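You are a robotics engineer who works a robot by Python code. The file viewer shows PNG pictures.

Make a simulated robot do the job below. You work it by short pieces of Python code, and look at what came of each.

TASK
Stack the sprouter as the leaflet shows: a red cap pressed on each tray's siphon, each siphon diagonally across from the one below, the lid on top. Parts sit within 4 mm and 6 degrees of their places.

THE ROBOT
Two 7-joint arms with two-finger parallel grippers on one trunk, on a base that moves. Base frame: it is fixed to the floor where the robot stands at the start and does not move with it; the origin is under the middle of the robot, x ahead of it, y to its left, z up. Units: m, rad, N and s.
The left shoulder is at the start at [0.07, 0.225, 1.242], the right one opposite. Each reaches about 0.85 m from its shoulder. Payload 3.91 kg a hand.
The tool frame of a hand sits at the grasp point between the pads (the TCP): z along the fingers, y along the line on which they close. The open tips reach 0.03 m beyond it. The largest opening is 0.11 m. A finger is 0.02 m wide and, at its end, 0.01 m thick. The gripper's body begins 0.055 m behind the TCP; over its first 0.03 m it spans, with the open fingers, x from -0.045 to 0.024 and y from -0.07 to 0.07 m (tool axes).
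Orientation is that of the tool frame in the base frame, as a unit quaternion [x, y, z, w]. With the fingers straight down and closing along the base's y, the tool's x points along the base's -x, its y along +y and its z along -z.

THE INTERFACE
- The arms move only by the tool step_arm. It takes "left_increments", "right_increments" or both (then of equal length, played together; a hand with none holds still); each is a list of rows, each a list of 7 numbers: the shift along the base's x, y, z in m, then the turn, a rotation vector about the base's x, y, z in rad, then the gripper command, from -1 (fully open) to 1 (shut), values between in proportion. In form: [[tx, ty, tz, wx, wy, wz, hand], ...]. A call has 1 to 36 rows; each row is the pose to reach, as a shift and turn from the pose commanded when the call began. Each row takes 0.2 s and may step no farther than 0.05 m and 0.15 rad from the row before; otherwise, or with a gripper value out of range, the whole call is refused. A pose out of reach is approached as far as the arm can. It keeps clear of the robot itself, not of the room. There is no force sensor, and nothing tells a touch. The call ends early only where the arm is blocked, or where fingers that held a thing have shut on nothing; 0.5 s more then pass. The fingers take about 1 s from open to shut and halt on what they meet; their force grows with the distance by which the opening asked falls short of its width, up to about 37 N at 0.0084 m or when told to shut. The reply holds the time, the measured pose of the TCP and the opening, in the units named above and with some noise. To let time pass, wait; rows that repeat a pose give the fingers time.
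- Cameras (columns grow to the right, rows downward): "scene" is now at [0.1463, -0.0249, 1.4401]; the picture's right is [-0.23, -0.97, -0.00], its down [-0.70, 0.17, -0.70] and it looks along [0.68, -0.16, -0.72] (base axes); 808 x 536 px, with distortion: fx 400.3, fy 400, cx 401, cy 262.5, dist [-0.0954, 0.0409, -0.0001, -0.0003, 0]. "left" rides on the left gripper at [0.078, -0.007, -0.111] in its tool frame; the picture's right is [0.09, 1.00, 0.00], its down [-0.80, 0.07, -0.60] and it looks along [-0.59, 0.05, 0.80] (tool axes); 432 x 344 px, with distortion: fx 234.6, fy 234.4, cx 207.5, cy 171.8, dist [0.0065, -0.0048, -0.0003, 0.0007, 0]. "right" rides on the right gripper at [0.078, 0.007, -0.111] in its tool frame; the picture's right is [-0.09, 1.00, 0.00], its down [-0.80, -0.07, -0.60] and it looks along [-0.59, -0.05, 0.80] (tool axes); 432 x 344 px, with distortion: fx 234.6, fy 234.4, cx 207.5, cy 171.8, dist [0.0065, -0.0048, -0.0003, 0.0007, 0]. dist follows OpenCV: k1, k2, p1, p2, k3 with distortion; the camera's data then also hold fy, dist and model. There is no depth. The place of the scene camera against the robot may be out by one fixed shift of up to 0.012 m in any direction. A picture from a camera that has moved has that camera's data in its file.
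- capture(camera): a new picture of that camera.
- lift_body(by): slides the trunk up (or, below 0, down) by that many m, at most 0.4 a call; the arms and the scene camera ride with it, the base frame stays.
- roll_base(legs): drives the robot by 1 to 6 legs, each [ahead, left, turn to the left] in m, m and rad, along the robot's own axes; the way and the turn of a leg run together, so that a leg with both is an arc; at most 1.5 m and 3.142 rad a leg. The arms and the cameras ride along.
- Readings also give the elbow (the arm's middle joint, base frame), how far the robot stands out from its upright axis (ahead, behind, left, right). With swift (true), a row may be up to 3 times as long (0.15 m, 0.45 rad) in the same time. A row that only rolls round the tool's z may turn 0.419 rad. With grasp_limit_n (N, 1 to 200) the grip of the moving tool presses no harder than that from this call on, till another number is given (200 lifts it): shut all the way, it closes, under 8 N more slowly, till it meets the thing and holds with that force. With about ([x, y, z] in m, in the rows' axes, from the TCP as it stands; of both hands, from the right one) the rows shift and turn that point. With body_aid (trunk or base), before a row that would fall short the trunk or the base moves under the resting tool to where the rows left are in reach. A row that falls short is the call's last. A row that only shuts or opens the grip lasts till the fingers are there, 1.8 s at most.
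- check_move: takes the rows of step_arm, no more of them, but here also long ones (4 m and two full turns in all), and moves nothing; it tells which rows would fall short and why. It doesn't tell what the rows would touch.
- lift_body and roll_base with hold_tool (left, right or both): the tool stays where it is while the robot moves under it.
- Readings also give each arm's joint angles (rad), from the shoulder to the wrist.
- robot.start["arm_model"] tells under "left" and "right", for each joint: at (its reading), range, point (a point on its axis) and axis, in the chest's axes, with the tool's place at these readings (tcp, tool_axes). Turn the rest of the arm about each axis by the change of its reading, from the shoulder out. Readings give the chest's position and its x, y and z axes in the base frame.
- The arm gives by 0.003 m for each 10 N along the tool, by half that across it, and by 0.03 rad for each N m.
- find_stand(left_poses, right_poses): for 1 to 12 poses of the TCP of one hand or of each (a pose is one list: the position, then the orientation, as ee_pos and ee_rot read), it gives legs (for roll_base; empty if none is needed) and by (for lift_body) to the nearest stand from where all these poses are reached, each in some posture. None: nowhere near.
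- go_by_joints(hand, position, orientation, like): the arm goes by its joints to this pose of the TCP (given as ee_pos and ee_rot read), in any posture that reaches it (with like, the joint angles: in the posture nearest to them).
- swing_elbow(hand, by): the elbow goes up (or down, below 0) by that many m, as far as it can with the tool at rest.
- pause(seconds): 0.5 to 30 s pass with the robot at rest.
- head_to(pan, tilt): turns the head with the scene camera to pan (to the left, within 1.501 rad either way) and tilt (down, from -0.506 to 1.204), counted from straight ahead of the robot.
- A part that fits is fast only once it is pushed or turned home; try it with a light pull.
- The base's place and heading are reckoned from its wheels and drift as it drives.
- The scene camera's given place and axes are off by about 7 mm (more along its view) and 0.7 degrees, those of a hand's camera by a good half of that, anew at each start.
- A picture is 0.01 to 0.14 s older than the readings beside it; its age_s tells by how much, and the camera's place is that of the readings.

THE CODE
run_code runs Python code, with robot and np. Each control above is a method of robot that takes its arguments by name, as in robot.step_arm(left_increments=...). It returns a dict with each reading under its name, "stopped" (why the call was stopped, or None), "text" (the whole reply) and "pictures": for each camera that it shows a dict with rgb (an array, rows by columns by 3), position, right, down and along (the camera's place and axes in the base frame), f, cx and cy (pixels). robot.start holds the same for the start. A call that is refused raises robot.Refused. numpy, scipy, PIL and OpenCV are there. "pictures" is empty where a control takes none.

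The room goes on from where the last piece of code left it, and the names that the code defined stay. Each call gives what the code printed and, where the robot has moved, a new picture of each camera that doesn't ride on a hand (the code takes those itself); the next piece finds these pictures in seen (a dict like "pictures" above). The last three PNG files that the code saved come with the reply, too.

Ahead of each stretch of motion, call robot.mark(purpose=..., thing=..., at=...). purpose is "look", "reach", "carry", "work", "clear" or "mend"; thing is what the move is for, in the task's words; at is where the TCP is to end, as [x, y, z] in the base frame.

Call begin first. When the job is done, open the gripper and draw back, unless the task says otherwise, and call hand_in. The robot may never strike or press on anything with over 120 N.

Request:
begin()

```text
The code runs in /workdir/runs/start0.
t: 0.0
left_ee_pos: [0.3074, 0.0013, 1.1629]
left_ee_rot: [0.0, 1.0, 0.0, -0.001]
left_gripper_width: 0.11
left_joint angles: [2.909, 0.201, -2.135, 2.182, -0.527, 0.932, -2.59]
left_elbow: [0.1459, 0.2674, 1.5285]
right_ee_pos: [0.4003, -0.466, 0.9985]
right_ee_rot: [0.0, 1.0, 0.001, -0.001]
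right_gripper_width: 0.1101
right_joint angles: [-0.281, 2.072, -0.03, 1.857, -1.101, 0.363, 2.011]
right_elbow: [0.128, -0.4903, 1.3723]
trunk travel left (down, up): [-0.737, 0.203]
robot x, y, heading: [0.0005, -0.0008, -0.0]
stands out: [0.451, 0.265, 0.342, 0.565]
chest position: [0.004, -0.0023, 1.2422]
chest axes: [[1.0, 0.0, -0.0028], [0.0, 1.0, 0.0019], [0.0028, -0.0019, 1.0]]
head pan, tilt: [-0.236, 0.794]
at 0 s; pictures: scene
```

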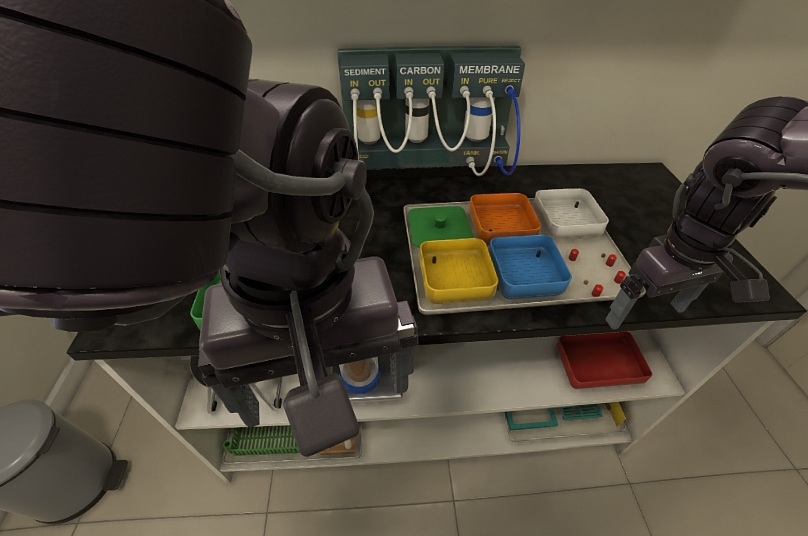

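```python
from PIL import Image
import cv2, os
print(robot.start.keys())
print(robot.start['text'])
print(robot.start['arm_model'])
def save(p,name,scale=2,crop=None):
    im=Image.fromarray(p['rgb'] if isinstance(p,dict) else p)
    if crop: im=im.crop(crop)
    im=im.resize((int(im.width*scale),int(im.height*scale)),Image.LANCZOS)
    im.save(name)
P={}
for c in ['scene','left','right']:
    r=robot.capture(camera=c)
    P[c]=r['pictures'][c]
    print({k:v for k,v in P[c].items() if k!='rgb'})
save(P['scene'],'s.png',4,(390,170,660,330))
save(P['left'],'l.png',2.5)
save(P['right'],'r.png',2.5)
```

```text
dict_keys(['stopped', 'text', 't', 'left_ee_pos', 'left_ee_rot', 'left_gripper_width', 'left_joint angles', 'left_elbow', 'right_ee_pos', 'right_ee_rot', 'right_gripper_width', 'right_joint angles', 'right_elbow', 'trunk travel left (down, up)', 'robot x, y, heading', 'stands out', 'chest position', 'chest axes', 'head pan, tilt', 'pictures', 'arm_model'])
t: 0.0
left_ee_pos: [0.3074, 0.0013, 1.1629]
left_ee_rot: [0.0, 1.0, 0.0, -0.001]
left_gripper_width: 0.11
left_joint angles: [2.909, 0.201, -2.135, 2.182, -0.527, 0.932, -2.59]
left_elbow: [0.1459, 0.2674, 1.5285]
right_ee_pos: [0.4003, -0.466, 0.9985]
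right_ee_rot: [0.0, 1.0, 0.001, -0.001]
right_gripper_width: 0.1101
right_joint angles: [-0.281, 2.072, -0.03, 1.857, -1.101, 0.363, 2.011]
right_elbow: [0.128, -0.4903, 1.3723]
trunk travel left (down, up): [-0.737, 0.203]
robot x, y, heading: [0.0005, -0.0008, -0.0]
stands out: [0.451, 0.265, 0.342, 0.565]
chest position: [0.004, -0.0023, 1.2422]
chest axes: [[1.0, 0.0, -0.0028], [0.0, 1.0, 0.0019], [0.0028, -0.0019, 1.0]]
head pan, tilt: [-0.236, 0.794]
{'left': {'at': [2.90859, 0.20071, -2.13541, 2.18236, -0.52674, 0.93166, -2.58955], 'range': [[-1.15192, 2.96706], [-0.40143, 2.56563], [-2.56563, 2.56563], [0.03491, 2.51327], [-1.46608, 1.46608], [-2.00713, 2.00713], [-3.00197, 3.00197]], 'point': [[0.0666, 0.1574, 0.0001], [0.0666, 0.2274, -0.0001], [0.0867, 0.2455, 0.0858], [0.1448, 0.2712, 0.2869], [0.2488, 0.0389, 0.1571], [0.3003, 0.0072, 0.1127], [0.3005, 0.0071, 0.0577]], 'axis': [[0.0, -1.0, 0.0019], [-0.9736, 0.0004, 0.2281], [-0.2236, -0.2012, -0.9537], [0.7982, 0.5238, -0.2976], [-0.5042, 0.3106, -0.8058], [0.5243, 0.8515, 0.0001], [-0.0047, 0.0027, 1.0]], 'slides': [False, False, False, False, False, False, False], 'tcp': [0.3012, 0.0067, -0.0773], 'tool_axes': [[-1.0, -0.0002, -0.0047], [-0.0002, 1.0, -0.0027], [0.0047, -0.0027, -1.0]]}, 'right': {'at': [-0.28152, 2.07101, -0.03037, 1.85703, -1.10183, 0.36303, 2.00992], 'range': [[-1.15192, 2.96706], [-0.40143, 2.56563], [-2.56563, 2.56563], [0.03491, 2.51327], [-1.46608, 1.46608], [-2.00713, 2.00713], [-3.00197, 3.00197]], 'point': [[0.0666, -0.1526, 0.0007], [0.0666, -0.2226, 0.0008], [0.0784, -0.3015, 0.0425], [0.1252, -0.4859, 0.1336], [0.3832, -0.4364, 0.0214], [0.3949, -0.4607, -0.0486], [0.3951, -0.4608, -0.1036]], 'axis': [[0.0, -1.0, 0.0019], [-0.9614, 0.0005, 0.2752], [0.132, -0.8766, 0.4628],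 [0.2706, 0.481, 0.8339], [0.3959, -0.8452, 0.3591], [0.9051, 0.4252, 0.003], [0.0045, -0.0026, -1.0]], 'slides': [False, False, False, False, False, False, False], 'tcp': [0.3957, -0.4612, -0.2386], 'tool_axes': [[-1.0, -0.0001, -0.0045], [-0.0001, 1.0, -0.0026], [0.0045, -0.0026, -1.0]]}}
{'position': array([ 0.1463, -0.0249,  1.4401]), 'right': array([-0.234 , -0.9722, -0.0012]), 'down': array([-0.6959,  0.1684, -0.6982]), 'along': array([ 0.679 , -0.1625, -0.7159]), 'f': 400.3, 'cx': 401.0, 'cy': 262.5, 'fy': 400.0, 'dist': array([-0.0954,  0.0409, -0.0001, -0.0003,  0.    ]), 'model': 'radial', 'age_s': 0.04}
{'position': array([ 0.2296, -0.0041,  1.2748]), 'right': array([-0.0867,  0.9962,  0.002 ]), 'down': array([0.8019, 0.0686, 0.5934]), 'along': array([ 0.591 ,  0.053 , -0.8049]), 'f': 234.6, 'cx': 207.5, 'cy': 171.8, 'fy': 234.4, 'dist': array([ 0.0065, -0.0048, -0.0003,  0.0007,  0.    ]), 'model': 'radial', 'age_s': 0.023}
{'position': array([ 0.3211, -0.4575,  1.1099]), 'right': array([8.88e-02, 9.96e-01, 8.00e-04]), 'down': array([ 0.8006, -0.0719,  0.5949]), 'along': array([ 0.5926, -0.0522, -0.8039]), 'f': 234.6, 'cx': 207.5, 'cy': 171.8, 'fy': 234.4, 'dist': array([ 0.0065, -0.0048, -0.0003,  0.0007,  0.    ]), 'model': 'radial', 'age_s': 0.024}
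at 0 s; pictures: s.png, l.png, r.png
```

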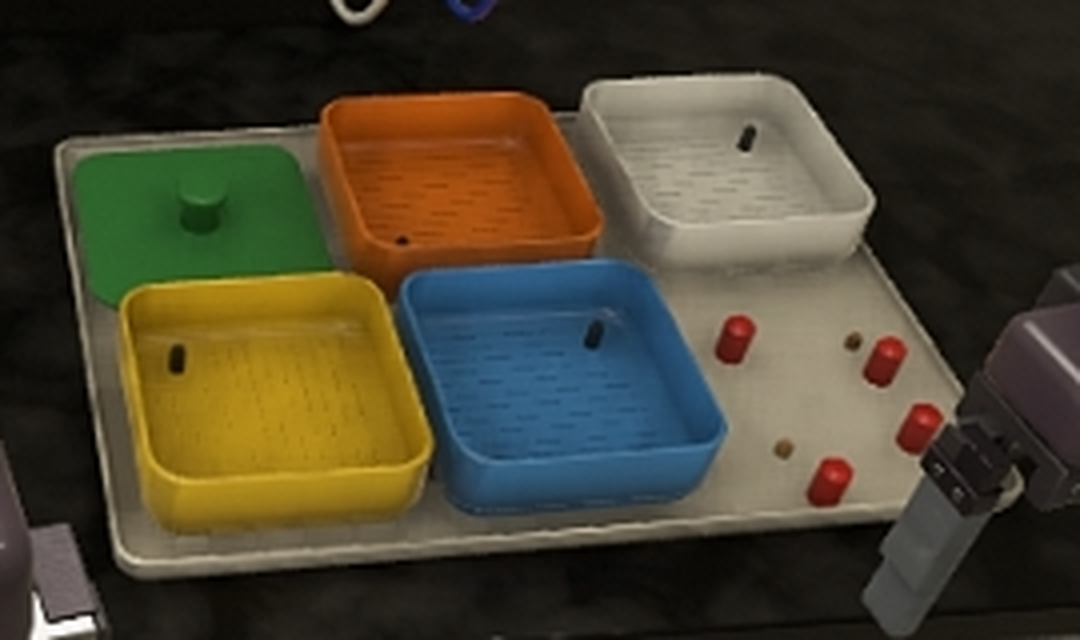

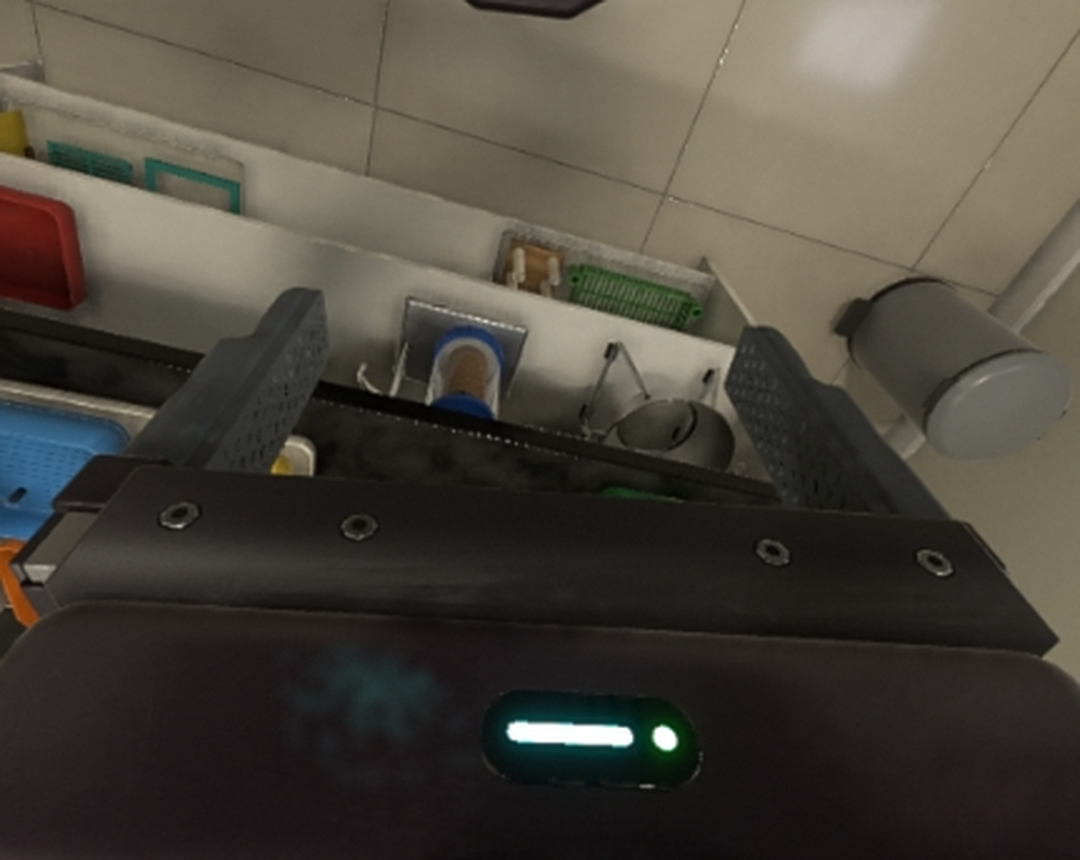

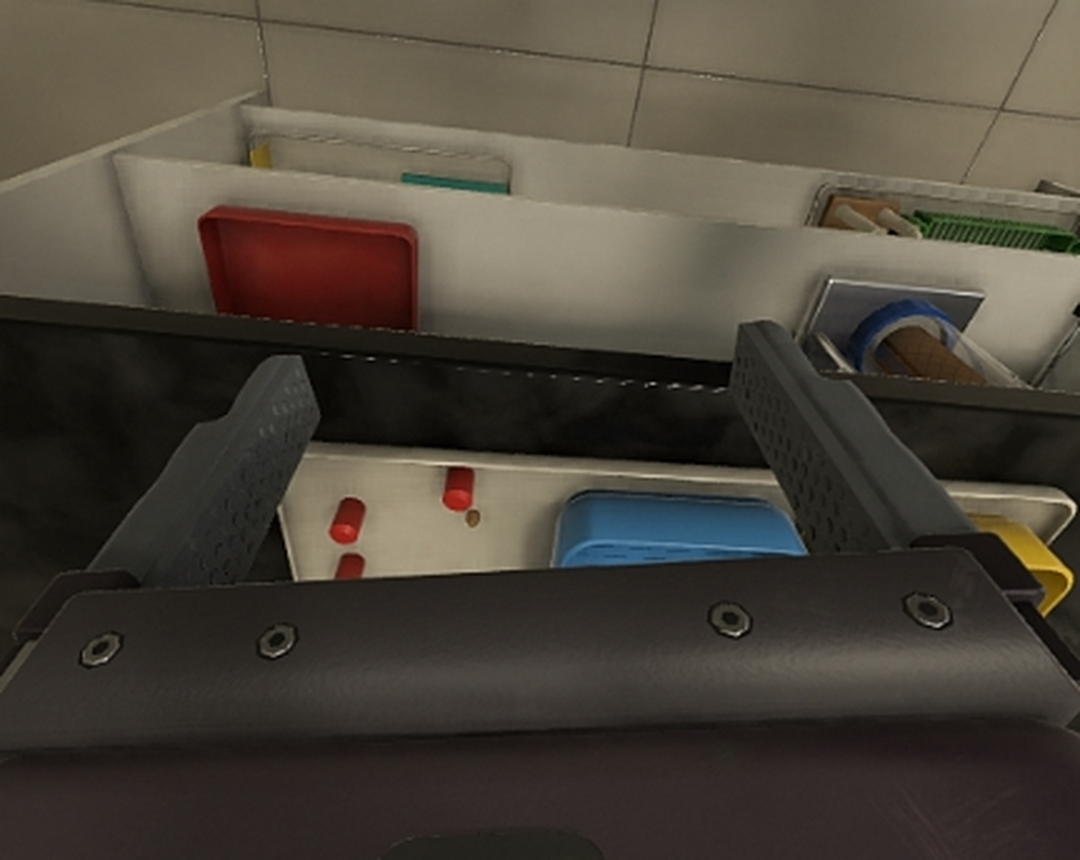

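```python
from scipy.spatial.transform import Rotation as Rot
def KD(p): 
    return np.array([[p['f'],0,p['cx']],[0,p['fy'],p['cy']],[0,0,1.]]), np.array(p['dist'],float)
def RM(p):
    M=np.array([p['right'],p['down'],p['along']],float)
    U,S,Vt=np.linalg.svd(M); return U@Vt
def ray(p,uv):
    K,D=KD(p)
    n=cv2.undistortPointsIter(np.array(uv,float).reshape(-1,1,2),K,D,None,None,(3,50,1e-9)).reshape(-1,2)
    d=np.c_[n,np.ones(len(n))]@RM(p)
    return d/np.linalg.norm(d,axis=1)[:,None]
def onz(p,uv,z):
    d=ray(p,uv); o=np.array(p['position'])
    return o+d*((z-o[2])/d[:,2])[:,None]
def proj(p,X):
    K,D=KD(p)
    Xc=(np.array(X,float).reshape(-1,3)-p['position'])@RM(p).T
    return cv2.projectPoints(Xc,np.zeros(3),np.zeros(3),K,D)[0].reshape(-1,2)
def tri(obs):
    A=np.zeros((3,3));b=np.zeros(3)
    for p,uv in obs:
        d=ray(p,uv)[0];M=np.eye(3)-np.outer(d,d);A+=M;b+=M@p['position']
    X=np.linalg.solve(A,b)
    return X,[np.round(proj(p,X)[0]-uv,1) for p,uv in obs]
np.set_printoptions(precision=4,suppress=True,linewidth=150)
S0=P['scene'];R0=P['right'];L0=P['left']
print(tri([(S0,(390+833/4,170+470/4)),(R0,(458/2.5,497/2.5))]))
print(tri([(S0,(390+925/4,170+417/4)),(R0,(344/2.5,530/2.5))]))
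print(tri([(S0,(390+783/4,170+448/4)),(R0,(473/2.5,518/2.5))]))
print(tri([(S0,(390+125/4,170+565/4)),(R0,(1070/2.5,497/2.5)),(L0,(308/2.5,440/2.5))]))
print(onz(S0,[(68,352),(807,312),(661,163),(195,310)],0.85))
rows=[[0.0,0.45*k/12,-0.08*k/12,0,0,0,-1] for k in range(1,13)]
print(robot.check_move(left_increments=rows)['text'])
```

```text
(array([ 0.5382, -0.5097,  0.8686]), [array([ 0.2, -1.8]), array([ 0.5, -2.5])])
(array([ 0.5601, -0.5799,  0.8658]), [array([ 0.6, -2. ]), array([ 1.1, -2.8])])
(array([ 0.568 , -0.506 ,  0.8543]), [array([ 0.3, -2.2]), array([ 0.7, -2.9])])
(array([ 0.5711, -0.1649,  0.8589]), [array([ 0.3, -1.2]), array([ 0.1, -6.1]), array([-0.4,  2.9])])
[[ 0.6294  0.464   0.85  ]
 [ 0.3915 -0.8899  0.85  ]
 [ 0.9178 -0.9754  0.85  ]
 [ 0.6755  0.2484  0.85  ]]
left hand would fall short: row 4, 5, 6, 7, 8, 9, 10, 11, 12 (row 4: joint 1, 7 at its end (1 is at the shoulder); short by 0.011 m and 0.0 rad; another posture of the arm reaches the last pose; with body_aid the robot looks for a place from which the rows are in reach)
at 0 s; pictures: scene
```

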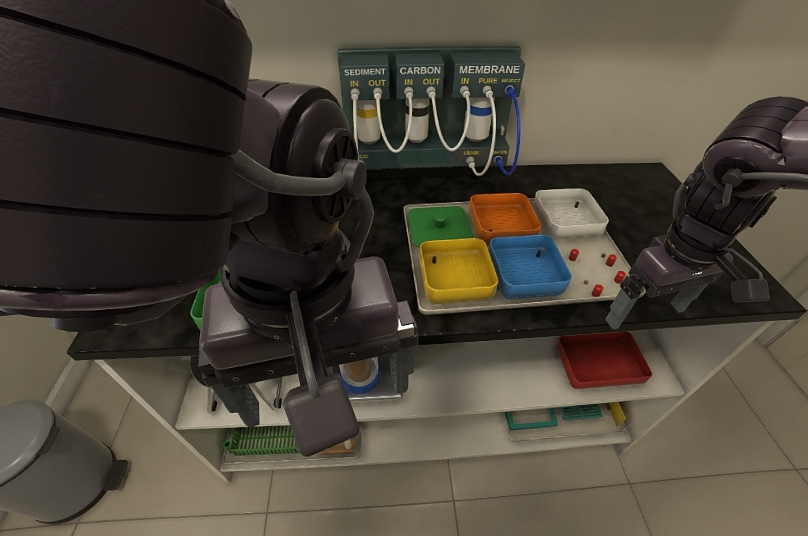

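```python
from scipy.optimize import least_squares
AM=robot.start['arm_model']
def fk(hand,q,full=False):
    m=AM[hand]; R=np.eye(3); t=np.zeros(3); pts=[]
    for i in range(7):
        a=np.array(m['axis'][i],float);a/=np.linalg.norm(a);p=np.array(m['point'][i])
        pts.append(R@p+t)
        Ri=Rot.from_rotvec(a*(q[i]-m['at'][i])).as_matrix()
        t=R@(p-Ri@p)+t; R=R@Ri
    pos=R@np.array(m['tcp'])+t; Rt=R@np.array(m['tool_axes']).T
    return (pos,Rt,np.array(pts)) if full else (pos,Rt)
chest=np.array(robot.start['chest position'])
for q in ([-0.281, 2.072, 0.03, 1.857, 1.101, 0.363, -2.011],[-0.281, 2.072, -0.03, 1.857, -1.101, 0.363, 2.011]):
    p,R,pts=fk('left',q,True);print(p+chest,R,pts+chest)
print(fk('right',[0]*7,True))
print(fk('left',[0]*7,True))
```

```text
[0.5145 0.2359 1.4023] [[-0.8816 -0.2307  0.4119]
 [-0.2358 -0.5407 -0.8075]
 [ 0.409  -0.809   0.4223]] [[0.0706 0.1551 1.2423]
 [0.0706 0.2251 1.2422]
 [0.0825 0.3042 1.2837]
 [0.1295 0.4882 1.3754]
 [0.3917 0.4302 1.2777]
 [0.4362 0.3893 1.3222]
 [0.4588 0.3448 1.3453]]
[0.4004 0.4627 1.0025] [[-1.     -0.0003  0.0064]
 [-0.0003  1.     -0.0005]
 [-0.0064 -0.0005 -1.    ]] [[0.0706 0.1551 1.2423]
 [0.0706 0.2251 1.2422]
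 [0.0825 0.3042 1.2837]
 [0.1293 0.4887 1.3744]
 [0.3874 0.4388 1.2625]
 [0.3992 0.4629 1.1925]
 [0.3995 0.4628 1.1375]]
(array([ 0.0689, -0.2243, -0.8492]), array([[-1.    , -0.0002,  0.0027],
       [-0.0001,  1.    , -0.0019],
       [-0.0027, -0.0019, -1.    ]]), array([[ 0.0666, -0.1526,  0.0007],
       [ 0.0666, -0.2226,  0.0008],
       [ 0.0668, -0.2228, -0.0892],
       [ 0.0874, -0.2231, -0.2991],
       [ 0.0681, -0.2237, -0.5842],
       [ 0.0683, -0.2239, -0.6592],
       [ 0.0685, -0.224 , -0.7142]]))
(array([ 0.0691,  0.2258, -0.85  ]), array([[-1.    , -0.0001,  0.0028],
       [-0.0001,  1.    , -0.0018],
       [-0.0028, -0.0018, -1.    ]]), array([[ 0.0666,  0.1574,  0.0001],
       [ 0.0666,  0.2274,  0.    ],
       [ 0.0669,  0.2272, -0.09  ],
       [ 0.0874,  0.2268, -0.2999],
       [ 0.0682,  0.2264, -0.585 ],
       [ 0.0684,  0.2262, -0.66  ],
       [ 0.0686,  0.2261, -0.715 ]]))
at 0 s; pictures: none, as the robot has not moved
```

```python
robot.mark(purpose="look",thing="the leaflet and the sprouter's base, hidden by the left arm",at=[0.36,0.47,1.05])
r=robot.go_by_joints(hand='left',position=[0.36,0.47,1.05],orientation=[0,1,0,0],like=[-0.281, 2.072, -0.03, 1.857, -1.101, 0.363, 2.011])
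print(r['text'])
```

```text
t: 6.7
left_ee_pos: [0.3611, 0.4698, 1.0502]
left_ee_rot: [0.001, 1.0, -0.001, -0.001]
left_gripper_width: 0.11
left_joint angles: [0.012, 2.293, -0.333, 2.002, -0.967, 0.525, 2.037]
left_elbow: [0.0879, 0.455, 1.4363]
right_ee_pos: [0.4018, -0.4637, 0.9993]
right_ee_rot: [0.0, 1.0, 0.001, -0.001]
right_gripper_width: 0.1101
right_joint angles: [-0.283, 2.07, -0.031, 1.854, -1.101, 0.365, 2.005]
right_elbow: [0.128, -0.4903, 1.3723]
trunk travel left (down, up): [-0.737, 0.203]
robot x, y, heading: [0.0005, -0.0008, -0.0]
stands out: [0.451, 0.265, 0.54, 0.562]
chest position: [0.003, -0.0001, 1.2415]
chest axes: [[1.0, 0.0, -0.0028], [0.0, 1.0, 0.0001], [0.0028, -0.0001, 1.0]]
head pan, tilt: [-0.236, 0.794]
at 7 s; pictures: scene
```

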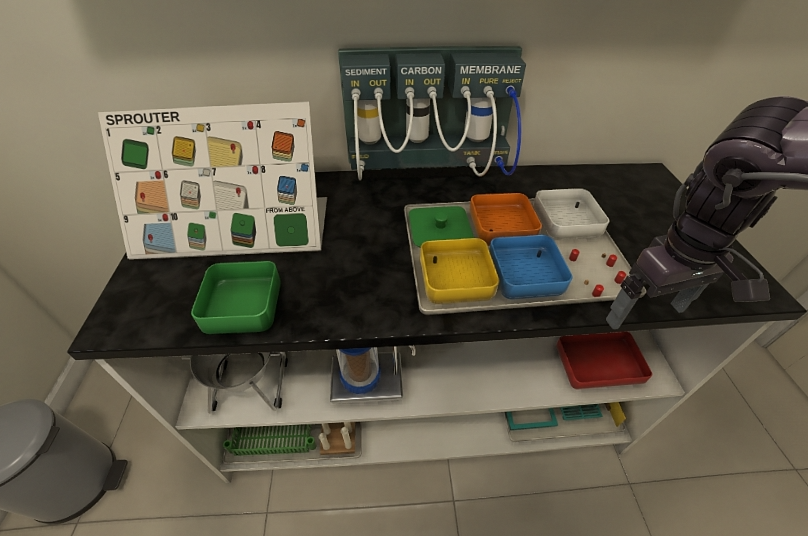

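```python
def cap(c,n=6):
    ps=[robot.capture(camera=c)['pictures'][c] for _ in range(n)]
    p=dict(ps[-1]); p['f32']=np.mean([q['rgb'].astype(np.float32) for q in ps],0); p['rgb']=np.clip(p['f32']+.5,0,255).astype(np.uint8)
    for k in ['position','right','down','along']: p[k]=np.mean([q[k] for q in ps],0)
    return p
S1=cap('scene',10)
save(S1,'leaf.png',6,(90,95,335,265))
save(S1,'trays.png',6,(395,175,645,325))
save(S1,'base.png',8,(180,250,300,345))
print(S1['position'],S1['along'])
```

```text
[ 0.1464 -0.0224  1.44  ] [ 0.679  -0.1638 -0.7157]
at 7 s; pictures: leaf.png, trays.png, base.png
```

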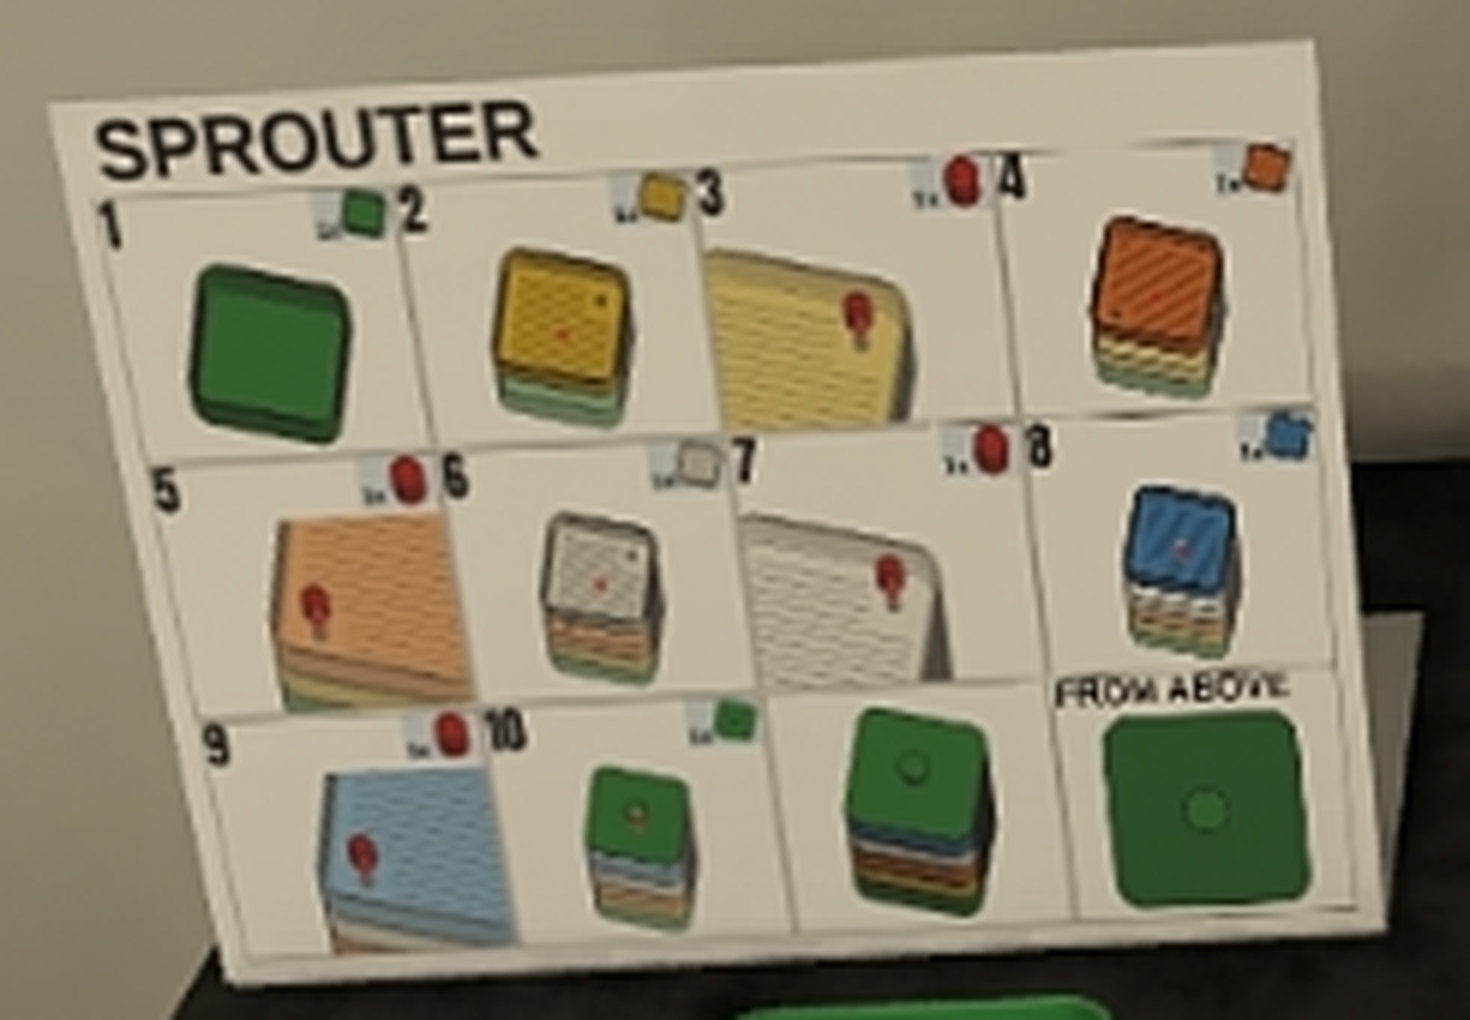

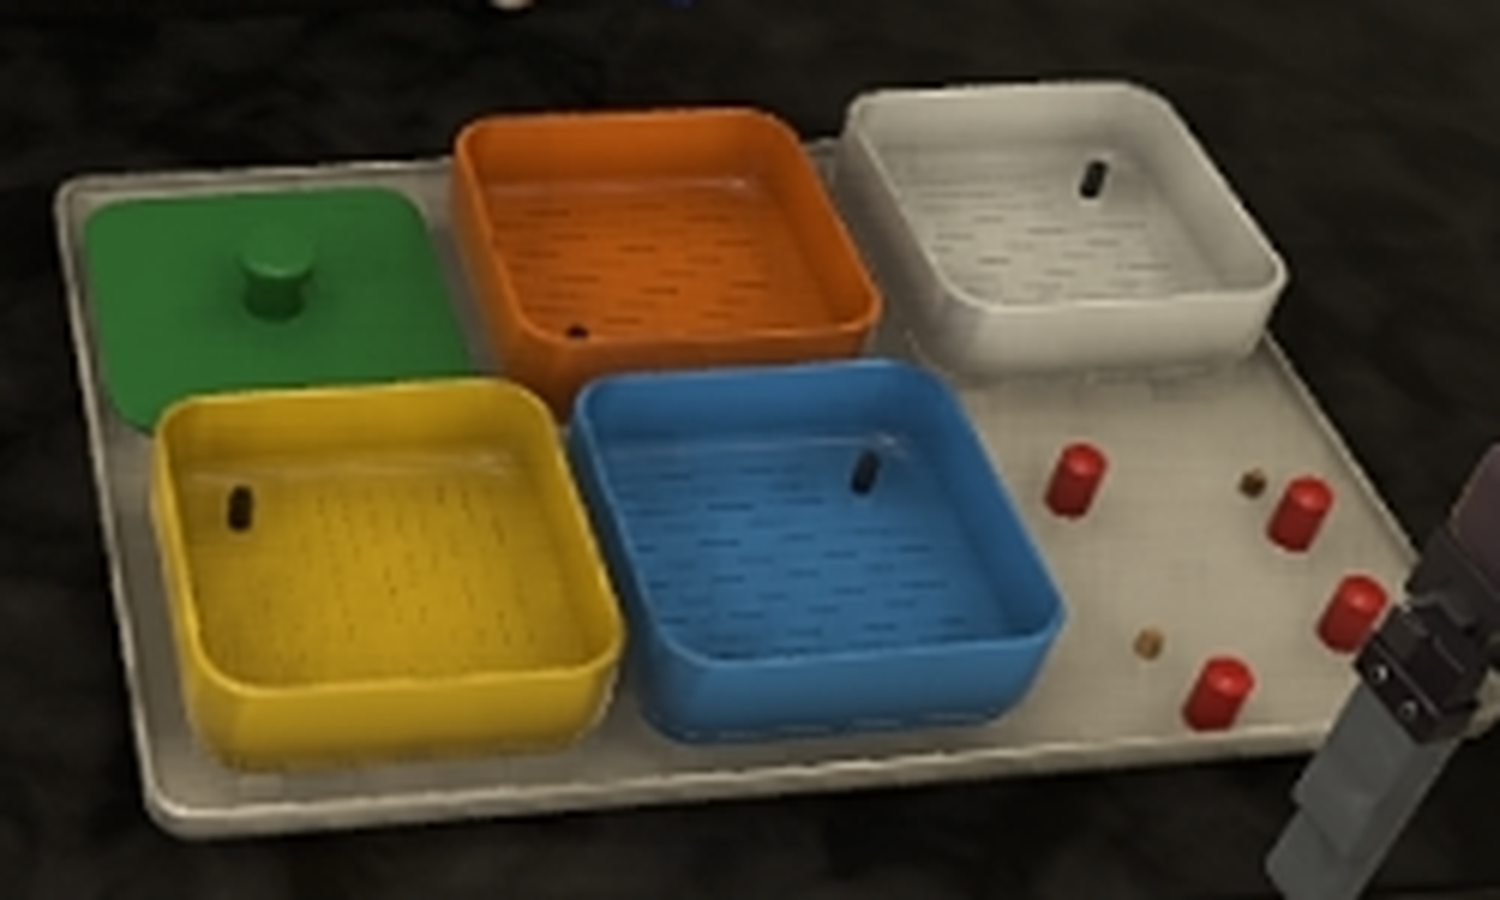

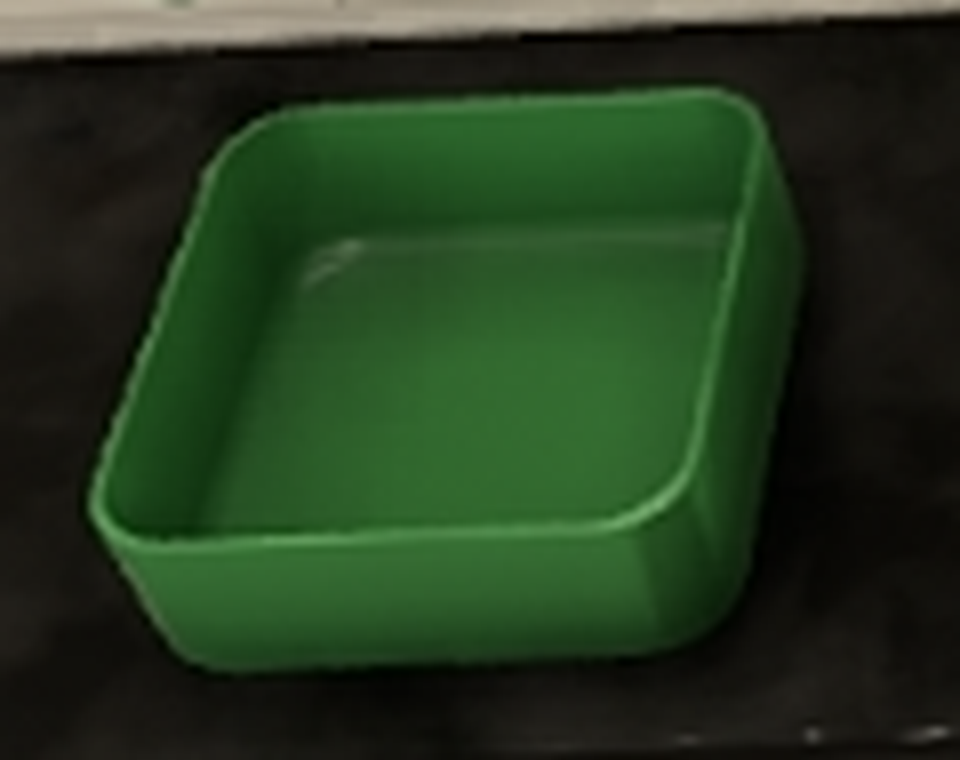

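```python
def ortho(p,z,x0,x1,y0,y1,res=0.0005,ang=0,grid=0.05):
    # top-down view, up = +u (ahead), left = +v
    us=np.arange(x1,x0,-res);vs=np.arange(y1,y0,-res)
    U,V=np.meshgrid(us,vs,indexing='ij')
    c,s=np.cos(ang),np.sin(ang)
    X=np.stack([c*U-s*V,s*U+c*V,np.full_like(U,z)],-1).reshape(-1,3)
    uv=proj(p,X).reshape(U.shape+(2,)).astype(np.float32)
    im=cv2.remap(p['rgb'],uv[...,0],uv[...,1],cv2.INTER_CUBIC)
    if grid:
        for g in np.arange(np.ceil(x0/grid)*grid,x1,grid):
            r=int(round((x1-g)/res));cv2.line(im,(0,r),(12,r),(255,255,255),1);cv2.putText(im,'%.2f'%g,(14,r+4),0,0.4,(255,255,255))
        for g in np.arange(np.ceil(y0/grid)*grid,y1,grid):
            r=int(round((y1-g)/res));cv2.line(im,(r,0),(r,12),(255,255,255),1);cv2.putText(im,'%.2f'%g,(r-14,26),0,0.4,(255,255,255))
    return im
def proj(p,X):
    K,D=KD(p)
    Xc=(np.array(X,float).reshape(-1,3)-p['position'])@RM(p).T
    x=Xc[:,0]/Xc[:,2];y=Xc[:,1]/Xc[:,2];r2=x*x+y*y
    k=1+D[0]*r2+D[1]*r2*r2+D[4]*r2**3
    xd=x*k+2*D[2]*x*y+D[3]*(r2+2*x*x);yd=y*k+D[2]*(r2+2*y*y)+2*D[3]*x*y
    return np.c_[K[0,0]*xd+K[0,2],K[1,1]*yd+K[1,2]]
A0=np.radians(-10)
Image.fromarray(ortho(S1,0.895,0.48,1.1,-0.6,0.55,0.0008,A0)).save('o1.png')
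Image.fromarray(ortho(S1,0.85,0.48,1.1,-0.6,0.55,0.0008,A0)).save('o2.png')
L1=cap('left');save(L1,'l.png',2.5)
```

```text
at 7 s; pictures: o1.png, o2.png, l.png
```

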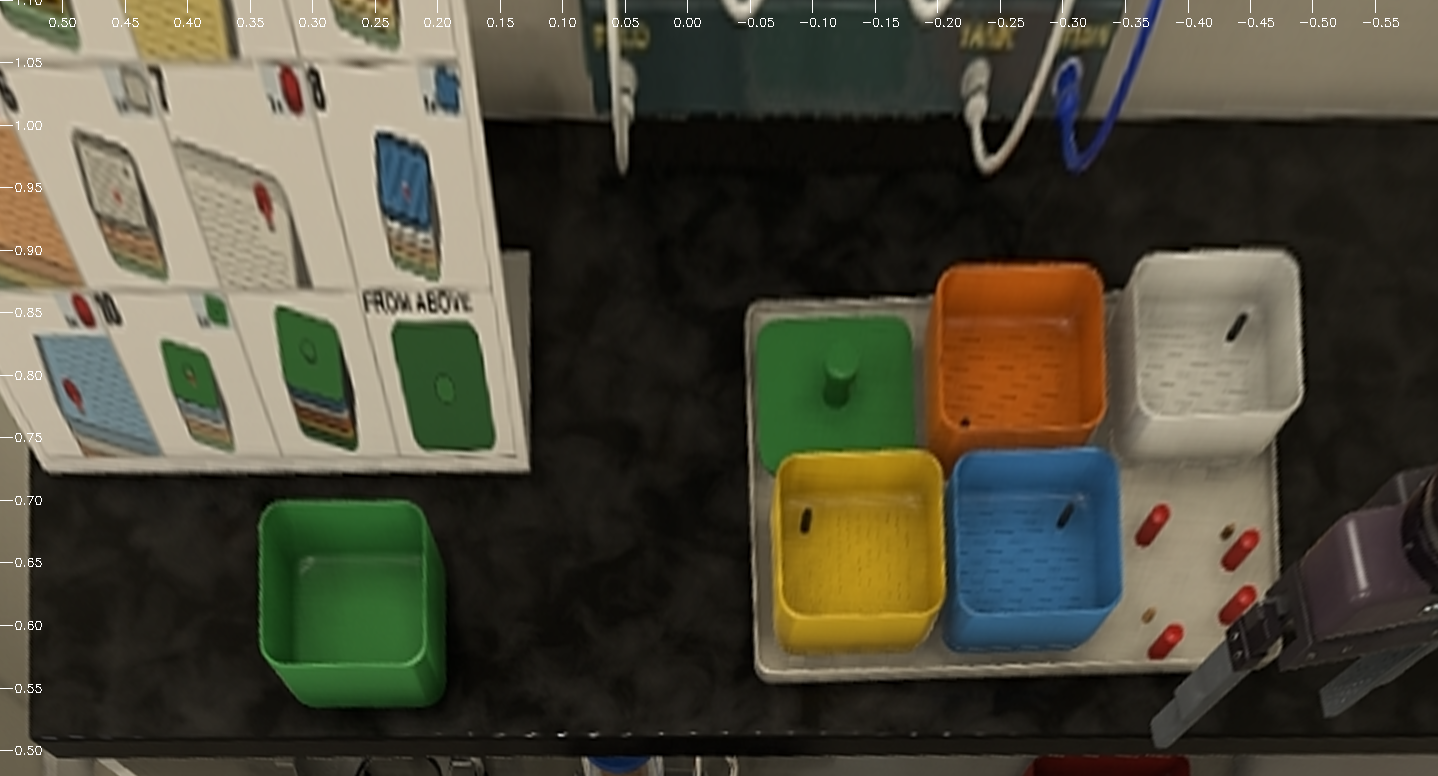

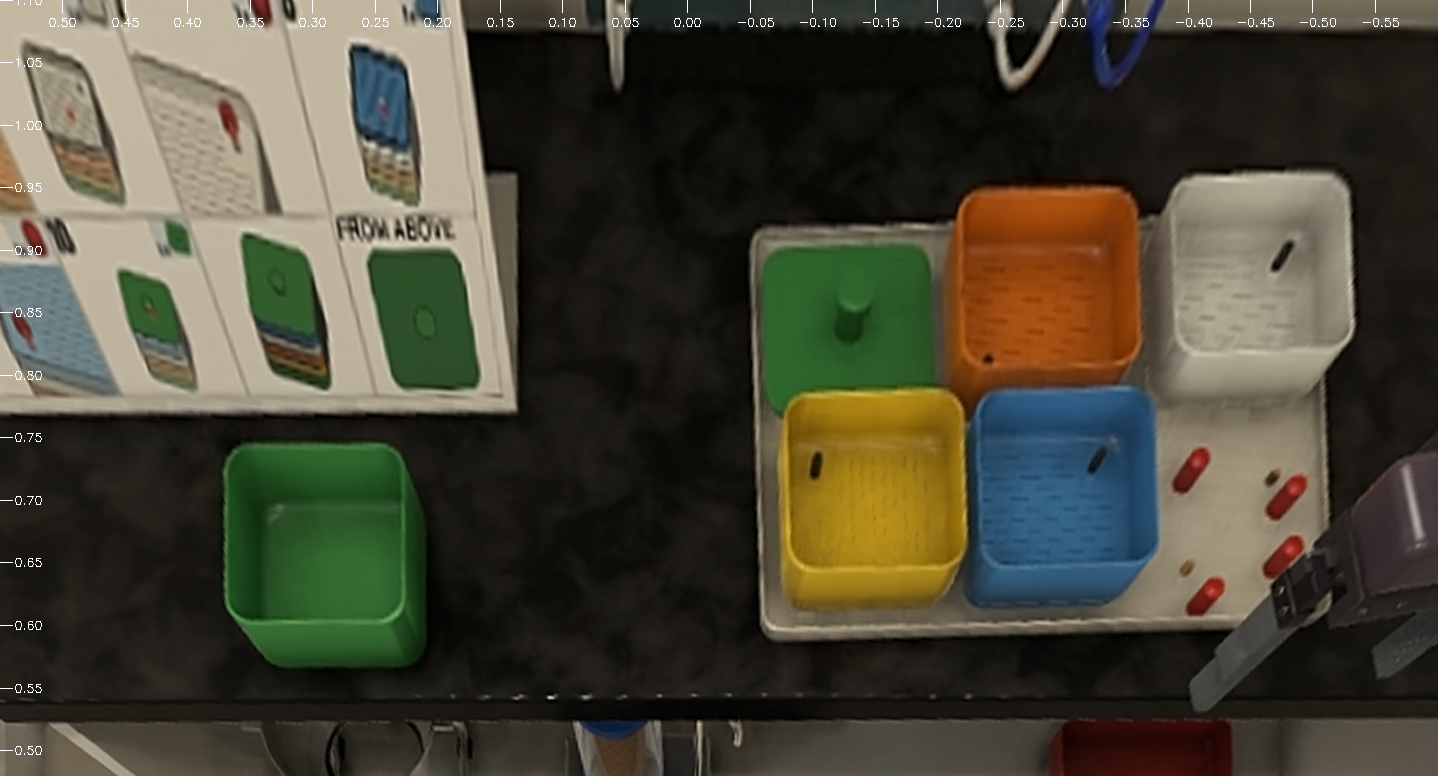

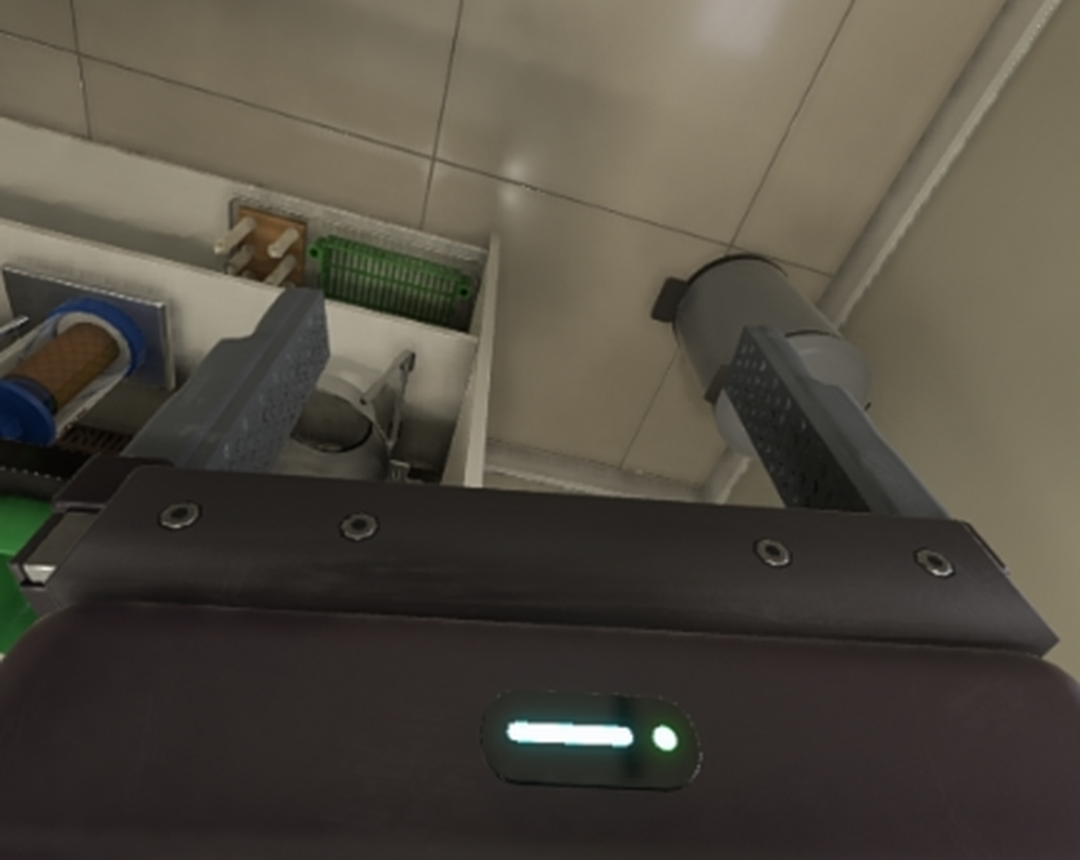

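```python
def Rz(a): return Rot.from_rotvec([0,0,a]).as_matrix()
RD=np.diag([-1.,1,-1])
def C(u,v,z): return Rz(A0)@np.array([u,v,z],float)
def toC(X): return np.array(X,float)@Rz(A0)
def Ry(deg): return Rz(A0+np.radians(deg))@RD
def ik(hand,pos,R,q0,w=0.02):
    rg=np.array(AM[hand]['range'])
    def f(q):
        p,Rt=fk(hand,q)
        return np.r_[(p-pos)*10,Rot.from_matrix(Rt@R.T).as_rotvec()*2,w*(q-q0)*np.array([1,1,1,.3,1,1,.05])]
    s=least_squares(f,np.clip(q0,rg[:,0]+.06,rg[:,1]-.06),bounds=(rg[:,0]+.05,rg[:,1]-.05))
    return s.x,np.linalg.norm(s.fun[:3])/10,np.linalg.norm(s.fun[3:6])/2
qR=np.array(r['right_joint angles'])
for st in [(0.17,0.08),(0.17,0.14)]:
    ch=C(st[0],st[1],1.2415)
    print('stand',ch)
    for nm,u,v,z,yaws in [('yel front',0.61,-0.138,0.9,[90]),('yel left',0.675,-0.07,0.9,[0,180]),('or left',0.823,-0.2,0.9,[0,180]),('or front',0.757,-0.267,0.9,[90]),('wh front',0.77,-0.425,0.9,[90]),('cap',0.65,-0.47,0.89,[0,90]),('lid',0.835,-0.128,0.9,[0,90]),('st front',0.57,0.275,0.95,[90,270]),('st right',0.635,0.21,0.95,[0,180]),('st left',0.635,0.34,0.95,[0,180]),('st back',0.70,0.275,0.95,[90,270]),('st front hi',0.57,0.275,1.12,[90,270])]:
        for y in yaws:
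            q0=qR.copy();q0[6]=np.clip(2.2-np.radians(y)+(v+0.4),-2.9,2.9)
            q,e,er=ik('right',C(u,v,z)-ch,Ry(y),q0)
            print(nm,y,np.round(q,2),'%.4f %.3f'%(e,er),fk('right',q,True)[2][3])
```

```text
stand [0.1813 0.0493 1.2415]
yel front 90 [-0.87  2.37  0.32  2.06 -0.74  0.14  1.21] 0.0000 0.000 [ 0.2471 -0.4261  0.129 ]
yel left 0 [-1.1   2.52  0.62  1.8  -0.84  0.23  2.82] 0.0016 0.008 [ 0.2966 -0.3888  0.1002]
yel left 180 [-1.1   2.52  0.62  1.8  -0.84  0.23 -0.32] 0.0016 0.008 [ 0.2966 -0.3888  0.1002]
or left 0 [-1.1   2.52  0.34  1.33 -0.59  0.52  2.53] 0.0241 0.110 [ 0.2952 -0.3928  0.0966]
or left 180 [-1.1   2.52  0.34  1.33 -0.59  0.52 -0.62] 0.0241 0.110 [ 0.2952 -0.3928  0.0966]
or front 90 [-1.08  2.39  0.31  1.37 -0.72  0.51  0.79] 0.0000 0.000 [ 0.2724 -0.4224  0.0908]
wh front 90 [-1.1   2.39 -0.13  1.1  -0.25  0.77  0.83] 0.0093 0.037 [ 0.2698 -0.4285  0.0827]
cap 0 [-0.77  1.93  0.02  1.29 -0.86  0.45  1.78] 0.0000 0.000 [ 0.1552 -0.5029  0.0639]
cap 90 [-0.77  1.93  0.02  1.29 -0.86  0.45  0.21] 0.0000 0.000 [ 0.1552 -0.5029  0.0639]
lid 0 [-1.1   2.52  0.47  1.42 -0.62  0.42  2.6 ] 0.0409 0.182 [ 0.2959 -0.3909  0.0981]
lid 90 [-1.1   2.52  0.47  1.42 -0.62  0.42  1.02] 0.0409 0.181 [ 0.2959 -0.3909  0.0981]
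st front 90 [-1.1   2.52  1.02  2.17 -0.61  0.09  1.72] 0.1389 0.528 [ 0.2968 -0.3844  0.1067]
st front 270 [-1.1   2.52  1.02  2.17 -0.61  0.09 -1.43] 0.1389 0.528 [ 0.2968 -0.3844  0.1067]
st right 0 [-1.1   2.52  0.95  2.01 -0.67  0.15  2.95] 0.1041 0.478 [ 0.2969 -0.385   0.1055]
st right 180 [-1.1   2.52  0.97  2.04 -0.69  0.13  0.03] 0.1035 0.437 [ 0.2969 -0.3848  0.106 ]
st left 0 [-1.1   2.52  0.97  2.05 -0.48  0.08  2.95] 0.1900 0.685 [ 0.2969 -0.3848  0.1059]
st left 180 [-1.1   2.52  1.    2.07 -0.52  0.1   0.08] 0.1908 0.631 [ 0.2968 -0.3845  0.1065]
st back 90 [-1.1   2.52  0.96  1.96 -0.57  0.13  1.54] 0.1563 0.566 [ 0.2969 -0.3849  0.1057]
st back 270 [-1.1   2.52  0.96  1.96 -0.57  0.13 -1.6 ] 0.1563 0.566 [ 0.2969 -0.3849  0.1057]
st front hi 90 [-1.1   2.52  1.43  2.08 -0.94  0.32  1.82] 0.0976 0.533 [ 0.2948 -0.3821  0.1144]
st front hi 270 [-1.1   2.52  1.43  2.08 -0.94  0.32 -1.32] 0.0976 0.533 [ 0.2948 -0.3821  0.1144]
stand [0.1917 0.1084 1.2415]
yel front 90 [-0.77  2.21  0.2   2.03 -0.79  0.14  1.  ] 0.0000 0.000 [ 0.2062 -0.4614  0.1186]
yel left 0 [-0.97  2.49  0.38  1.82 -0.71  0.28  2.75] 0.0000 0.000 [ 0.2777 -0.3984  0.1229]
yel left 180 [-0.97  2.49  0.38  1.82 -0.71  0.28 -0.39] 0.0000 0.000 [ 0.2776 -0.3985  0.1229]
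or left 0 [-1.1   2.52  0.2   1.25 -0.49  0.61  2.5 ] 0.0197 0.087 [ 0.2941 -0.395   0.0952]
or left 180 [-1.1   2.52  0.2   1.25 -0.49  0.61 -0.64] 0.0197 0.087 [ 0.2941 -0.3951  0.0952]
or front 90 [-1.09  2.32  0.27  1.26 -0.73  0.56  0.65] 0.0000 0.000 [ 0.2605 -0.4379  0.081 ]
wh front 90 [-1.1   2.31 -0.16  1.02 -0.23  0.78  0.74] 0.0214 0.085 [ 0.2526 -0.4472  0.074 ]
cap 0 [-0.96  1.96  0.06  1.06 -0.79  0.62  1.7 ] 0.0000 0.000 [ 0.172  -0.4996  0.0515]
cap 90 [-0.96  1.96  0.06  1.06 -0.79  0.62  0.13] 0.0000 0.000 [ 0.1719 -0.4996  0.0515]
lid 0 [-1.1   2.52  0.36  1.33 -0.58  0.5   2.54] 0.0310 0.139 [ 0.2953 -0.3925  0.0968]
lid 90 [-1.1   2.52  0.36  1.33 -0.58  0.5   0.97] 0.0309 0.139 [ 0.2953 -0.3925  0.0968]
st front 90 [-1.1   2.52  1.    2.16 -0.7   0.11  1.7 ] 0.1005 0.429 [ 0.2968 -0.3845  0.1065]
st front 270 [-1.1   2.52  1.    2.16 -0.7   0.1  -1.44] 0.1005 0.429 [ 0.2968 -0.3845  0.1065]
st right 0 [-1.1   2.52  0.94  1.99 -0.77  0.19  2.95] 0.0714 0.361 [ 0.2969 -0.3851  0.1053]
st right 180 [-1.1   2.52  0.96  2.02 -0.79  0.15 -0.01] 0.0700 0.329 [ 0.2969 -0.3849  0.1057]
st left 0 [-1.1   2.52  0.96  2.04 -0.56  0.11  2.95] 0.1480 0.598 [ 0.2969 -0.3849  0.1057]
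st left 180 [-1.1   2.52  0.99  2.06 -0.59  0.11  0.06] 0.1483 0.549 [ 0.2969 -0.3846  0.1063]
st back 90 [-1.1   2.52  0.94  1.93 -0.65  0.15  1.51] 0.1181 0.477 [ 0.2969 -0.385   0.1054]
st back 270 [-1.1   2.52  0.94  1.93 -0.65  0.15 -1.63] 0.1181 0.477 [ 0.2969 -0.385   0.1054]
st front hi 90 [-1.1   2.52  1.47  2.08 -1.11  0.36  1.78] 0.0672 0.406 [ 0.2945 -0.382   0.1151]
st front hi 270 [-1.1   2.52  1.47  2.08 -1.11  0.36 -1.36] 0.0672 0.406 [ 0.2945 -0.382   0.1151]
at 7 s; pictures: none, as the robot has not moved
```

```python
poses=[('yel front',0.61,-0.138,0.9,[90]),('yel left',0.675,-0.07,0.9,[0,180]),('or left',0.823,-0.2,0.9,[180]),('or front',0.757,-0.267,0.9,[90]),('wh front',0.77,-0.425,0.9,[90]),('cap',0.65,-0.47,0.89,[90]),('lid',0.835,-0.128,0.9,[90]),('st front',0.57,0.275,0.95,[90]),('st right',0.635,0.21,0.95,[180]),('st left',0.635,0.34,0.95,[180]),('st back',0.70,0.275,0.95,[90]),('st front hi',0.57,0.275,1.12,[90])]
for st in [(0.17,0.10,1.2415),(0.17,0.10,1.32)]:
    ch=C(*st)
    print('stand',ch)
    for nm,u,v,z,yaws in poses:
        for y in yaws:
            q0=np.array([1.5,0.6,-1.6,1.5,-0.8,0.8,0]);q0[6]=np.clip(2.2-np.radians(y)+(v+0.4),-2.9,2.9)
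            q,e,er=ik('right',C(u,v,z)-ch,Ry(y),q0)
            print(nm,y,np.round(q,2),'%.4f %.3f'%(e,er),fk('right',q,True)[2][3])
```

```text
stand [0.1848 0.069  1.2415]
yel front 90 [ 1.6   1.21 -1.89  1.99 -1.31 -0.1   0.94] 0.0000 0.000 [ 0.1895 -0.497  -0.0007]
yel left 0 [ 1.7   0.87 -2.02  1.74 -1.22  0.03  2.6 ] 0.0000 0.000 [ 0.273  -0.4403  0.0207]
yel left 180 [ 1.7   0.87 -2.02  1.74 -1.22  0.03 -0.54] 0.0000 0.000 [ 0.273  -0.4404  0.0207]
or left 180 [ 1.62  0.67 -2.08  0.85 -1.23  0.34 -1.17] 0.0000 0.000 [ 0.3126 -0.3956  0.0035]
or front 90 [ 1.66  1.02 -2.01  1.19 -1.25  0.18  0.37] 0.0000 0.000 [ 0.2398 -0.4683  0.0078]
wh front 90 [ 1.47  0.81 -2.07  0.32 -1.3   0.51 -0.23] 0.0000 0.000 [ 0.2833 -0.4288 -0.0298]
cap 90 [ 1.49  1.42 -1.82  1.07 -1.28  0.14 -0.15] 0.0000 0.000 [ 0.1291 -0.5165 -0.0087]
lid 90 [ 1.61  0.52 -2.09  0.81 -1.22  0.37  0.52] 0.0000 0.000 [ 0.3362 -0.3558  0.0028]
st front 90 [ 1.83 -0.14 -1.97  1.43 -1.17  0.31  1.76] 0.0000 0.000 [ 0.3529 -0.1611  0.069 ]
st right 180 [ 1.81  0.05 -2.    1.44 -1.19  0.29 -0.  ] 0.0000 0.000 [ 0.3602 -0.2204  0.0658]
st left 180 [ 1.59 -0.35 -1.74  0.78 -1.42  0.14 -0.25] 0.0057 0.039 [ 0.3415 -0.1008  0.0025]
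st back 90 [ 1.73 -0.29 -2.12  0.8  -1.23  0.52  1.31] 0.0000 0.000 [ 0.3474 -0.1211  0.0362]
st front hi 90 [ 2.17 -0.11 -1.81  1.41 -1.36  0.64  1.69] 0.0000 0.000 [ 0.3131 -0.1703  0.1649]
stand [0.1848 0.069  1.32  ]
yel front 90 [ 1.48  1.13 -2.01  1.86 -1.08 -0.18  0.87] 0.0000 0.000 [ 0.2107 -0.4856 -0.0202]
yel left 0 [ 1.55  0.8  -2.07  1.61 -1.05 -0.03  2.55] 0.0000 0.000 [ 0.288  -0.4256 -0.0133]
yel left 180 [ 1.55  0.8  -2.07  1.61 -1.05 -0.03 -0.59] 0.0000 0.000 [ 0.2879 -0.4257 -0.0133]
or left 180 [ 1.43  0.57 -2.07  0.66 -1.1   0.36 -1.19] 0.0000 0.000 [ 0.324  -0.371  -0.0456]
or front 90 [ 1.48  0.93 -2.03  1.07 -1.07  0.2   0.38] 0.0000 0.000 [ 0.2576 -0.4534 -0.0253]
wh front 90 [ 1.29  0.73 -2.35  0.27 -0.93  0.81  0.09] 0.0001 0.000 [ 0.2878 -0.4111 -0.0761]
cap 90 [ 1.32  1.31 -1.94  0.97 -1.02  0.28 -0.07] 0.0000 0.000 [ 0.1583 -0.5074 -0.0293]
lid 90 [ 1.42  0.42 -2.09  0.6  -1.1   0.39  0.49] 0.0000 0.000 [ 0.3437 -0.3279 -0.0495]
st front 90 [ 1.65 -0.19 -2.05  1.33 -1.1   0.2   1.72] 0.0000 0.000 [ 0.3579 -0.1496  0.0159]
st right 180 [ 1.65  0.01 -2.06  1.34 -1.11  0.19 -0.04] 0.0000 0.000 [ 0.3666 -0.2091  0.0154]
st left 180 [ 1.31 -0.35 -1.53  0.64 -1.39 -0.24 -0.44] 0.0083 0.055 [ 0.3326 -0.1007 -0.0684]
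st back 90 [ 1.55 -0.35 -2.19  0.65 -1.15  0.46  1.28] 0.0000 0.000 [ 0.343  -0.1055 -0.0174]
st front hi 90 [ 2.02 -0.11 -1.87  1.47 -1.26  0.48  1.76] 0.0000 0.000 [ 0.3358 -0.17    0.124 ]
at 7 s; pictures: none, as the robot has not moved
```

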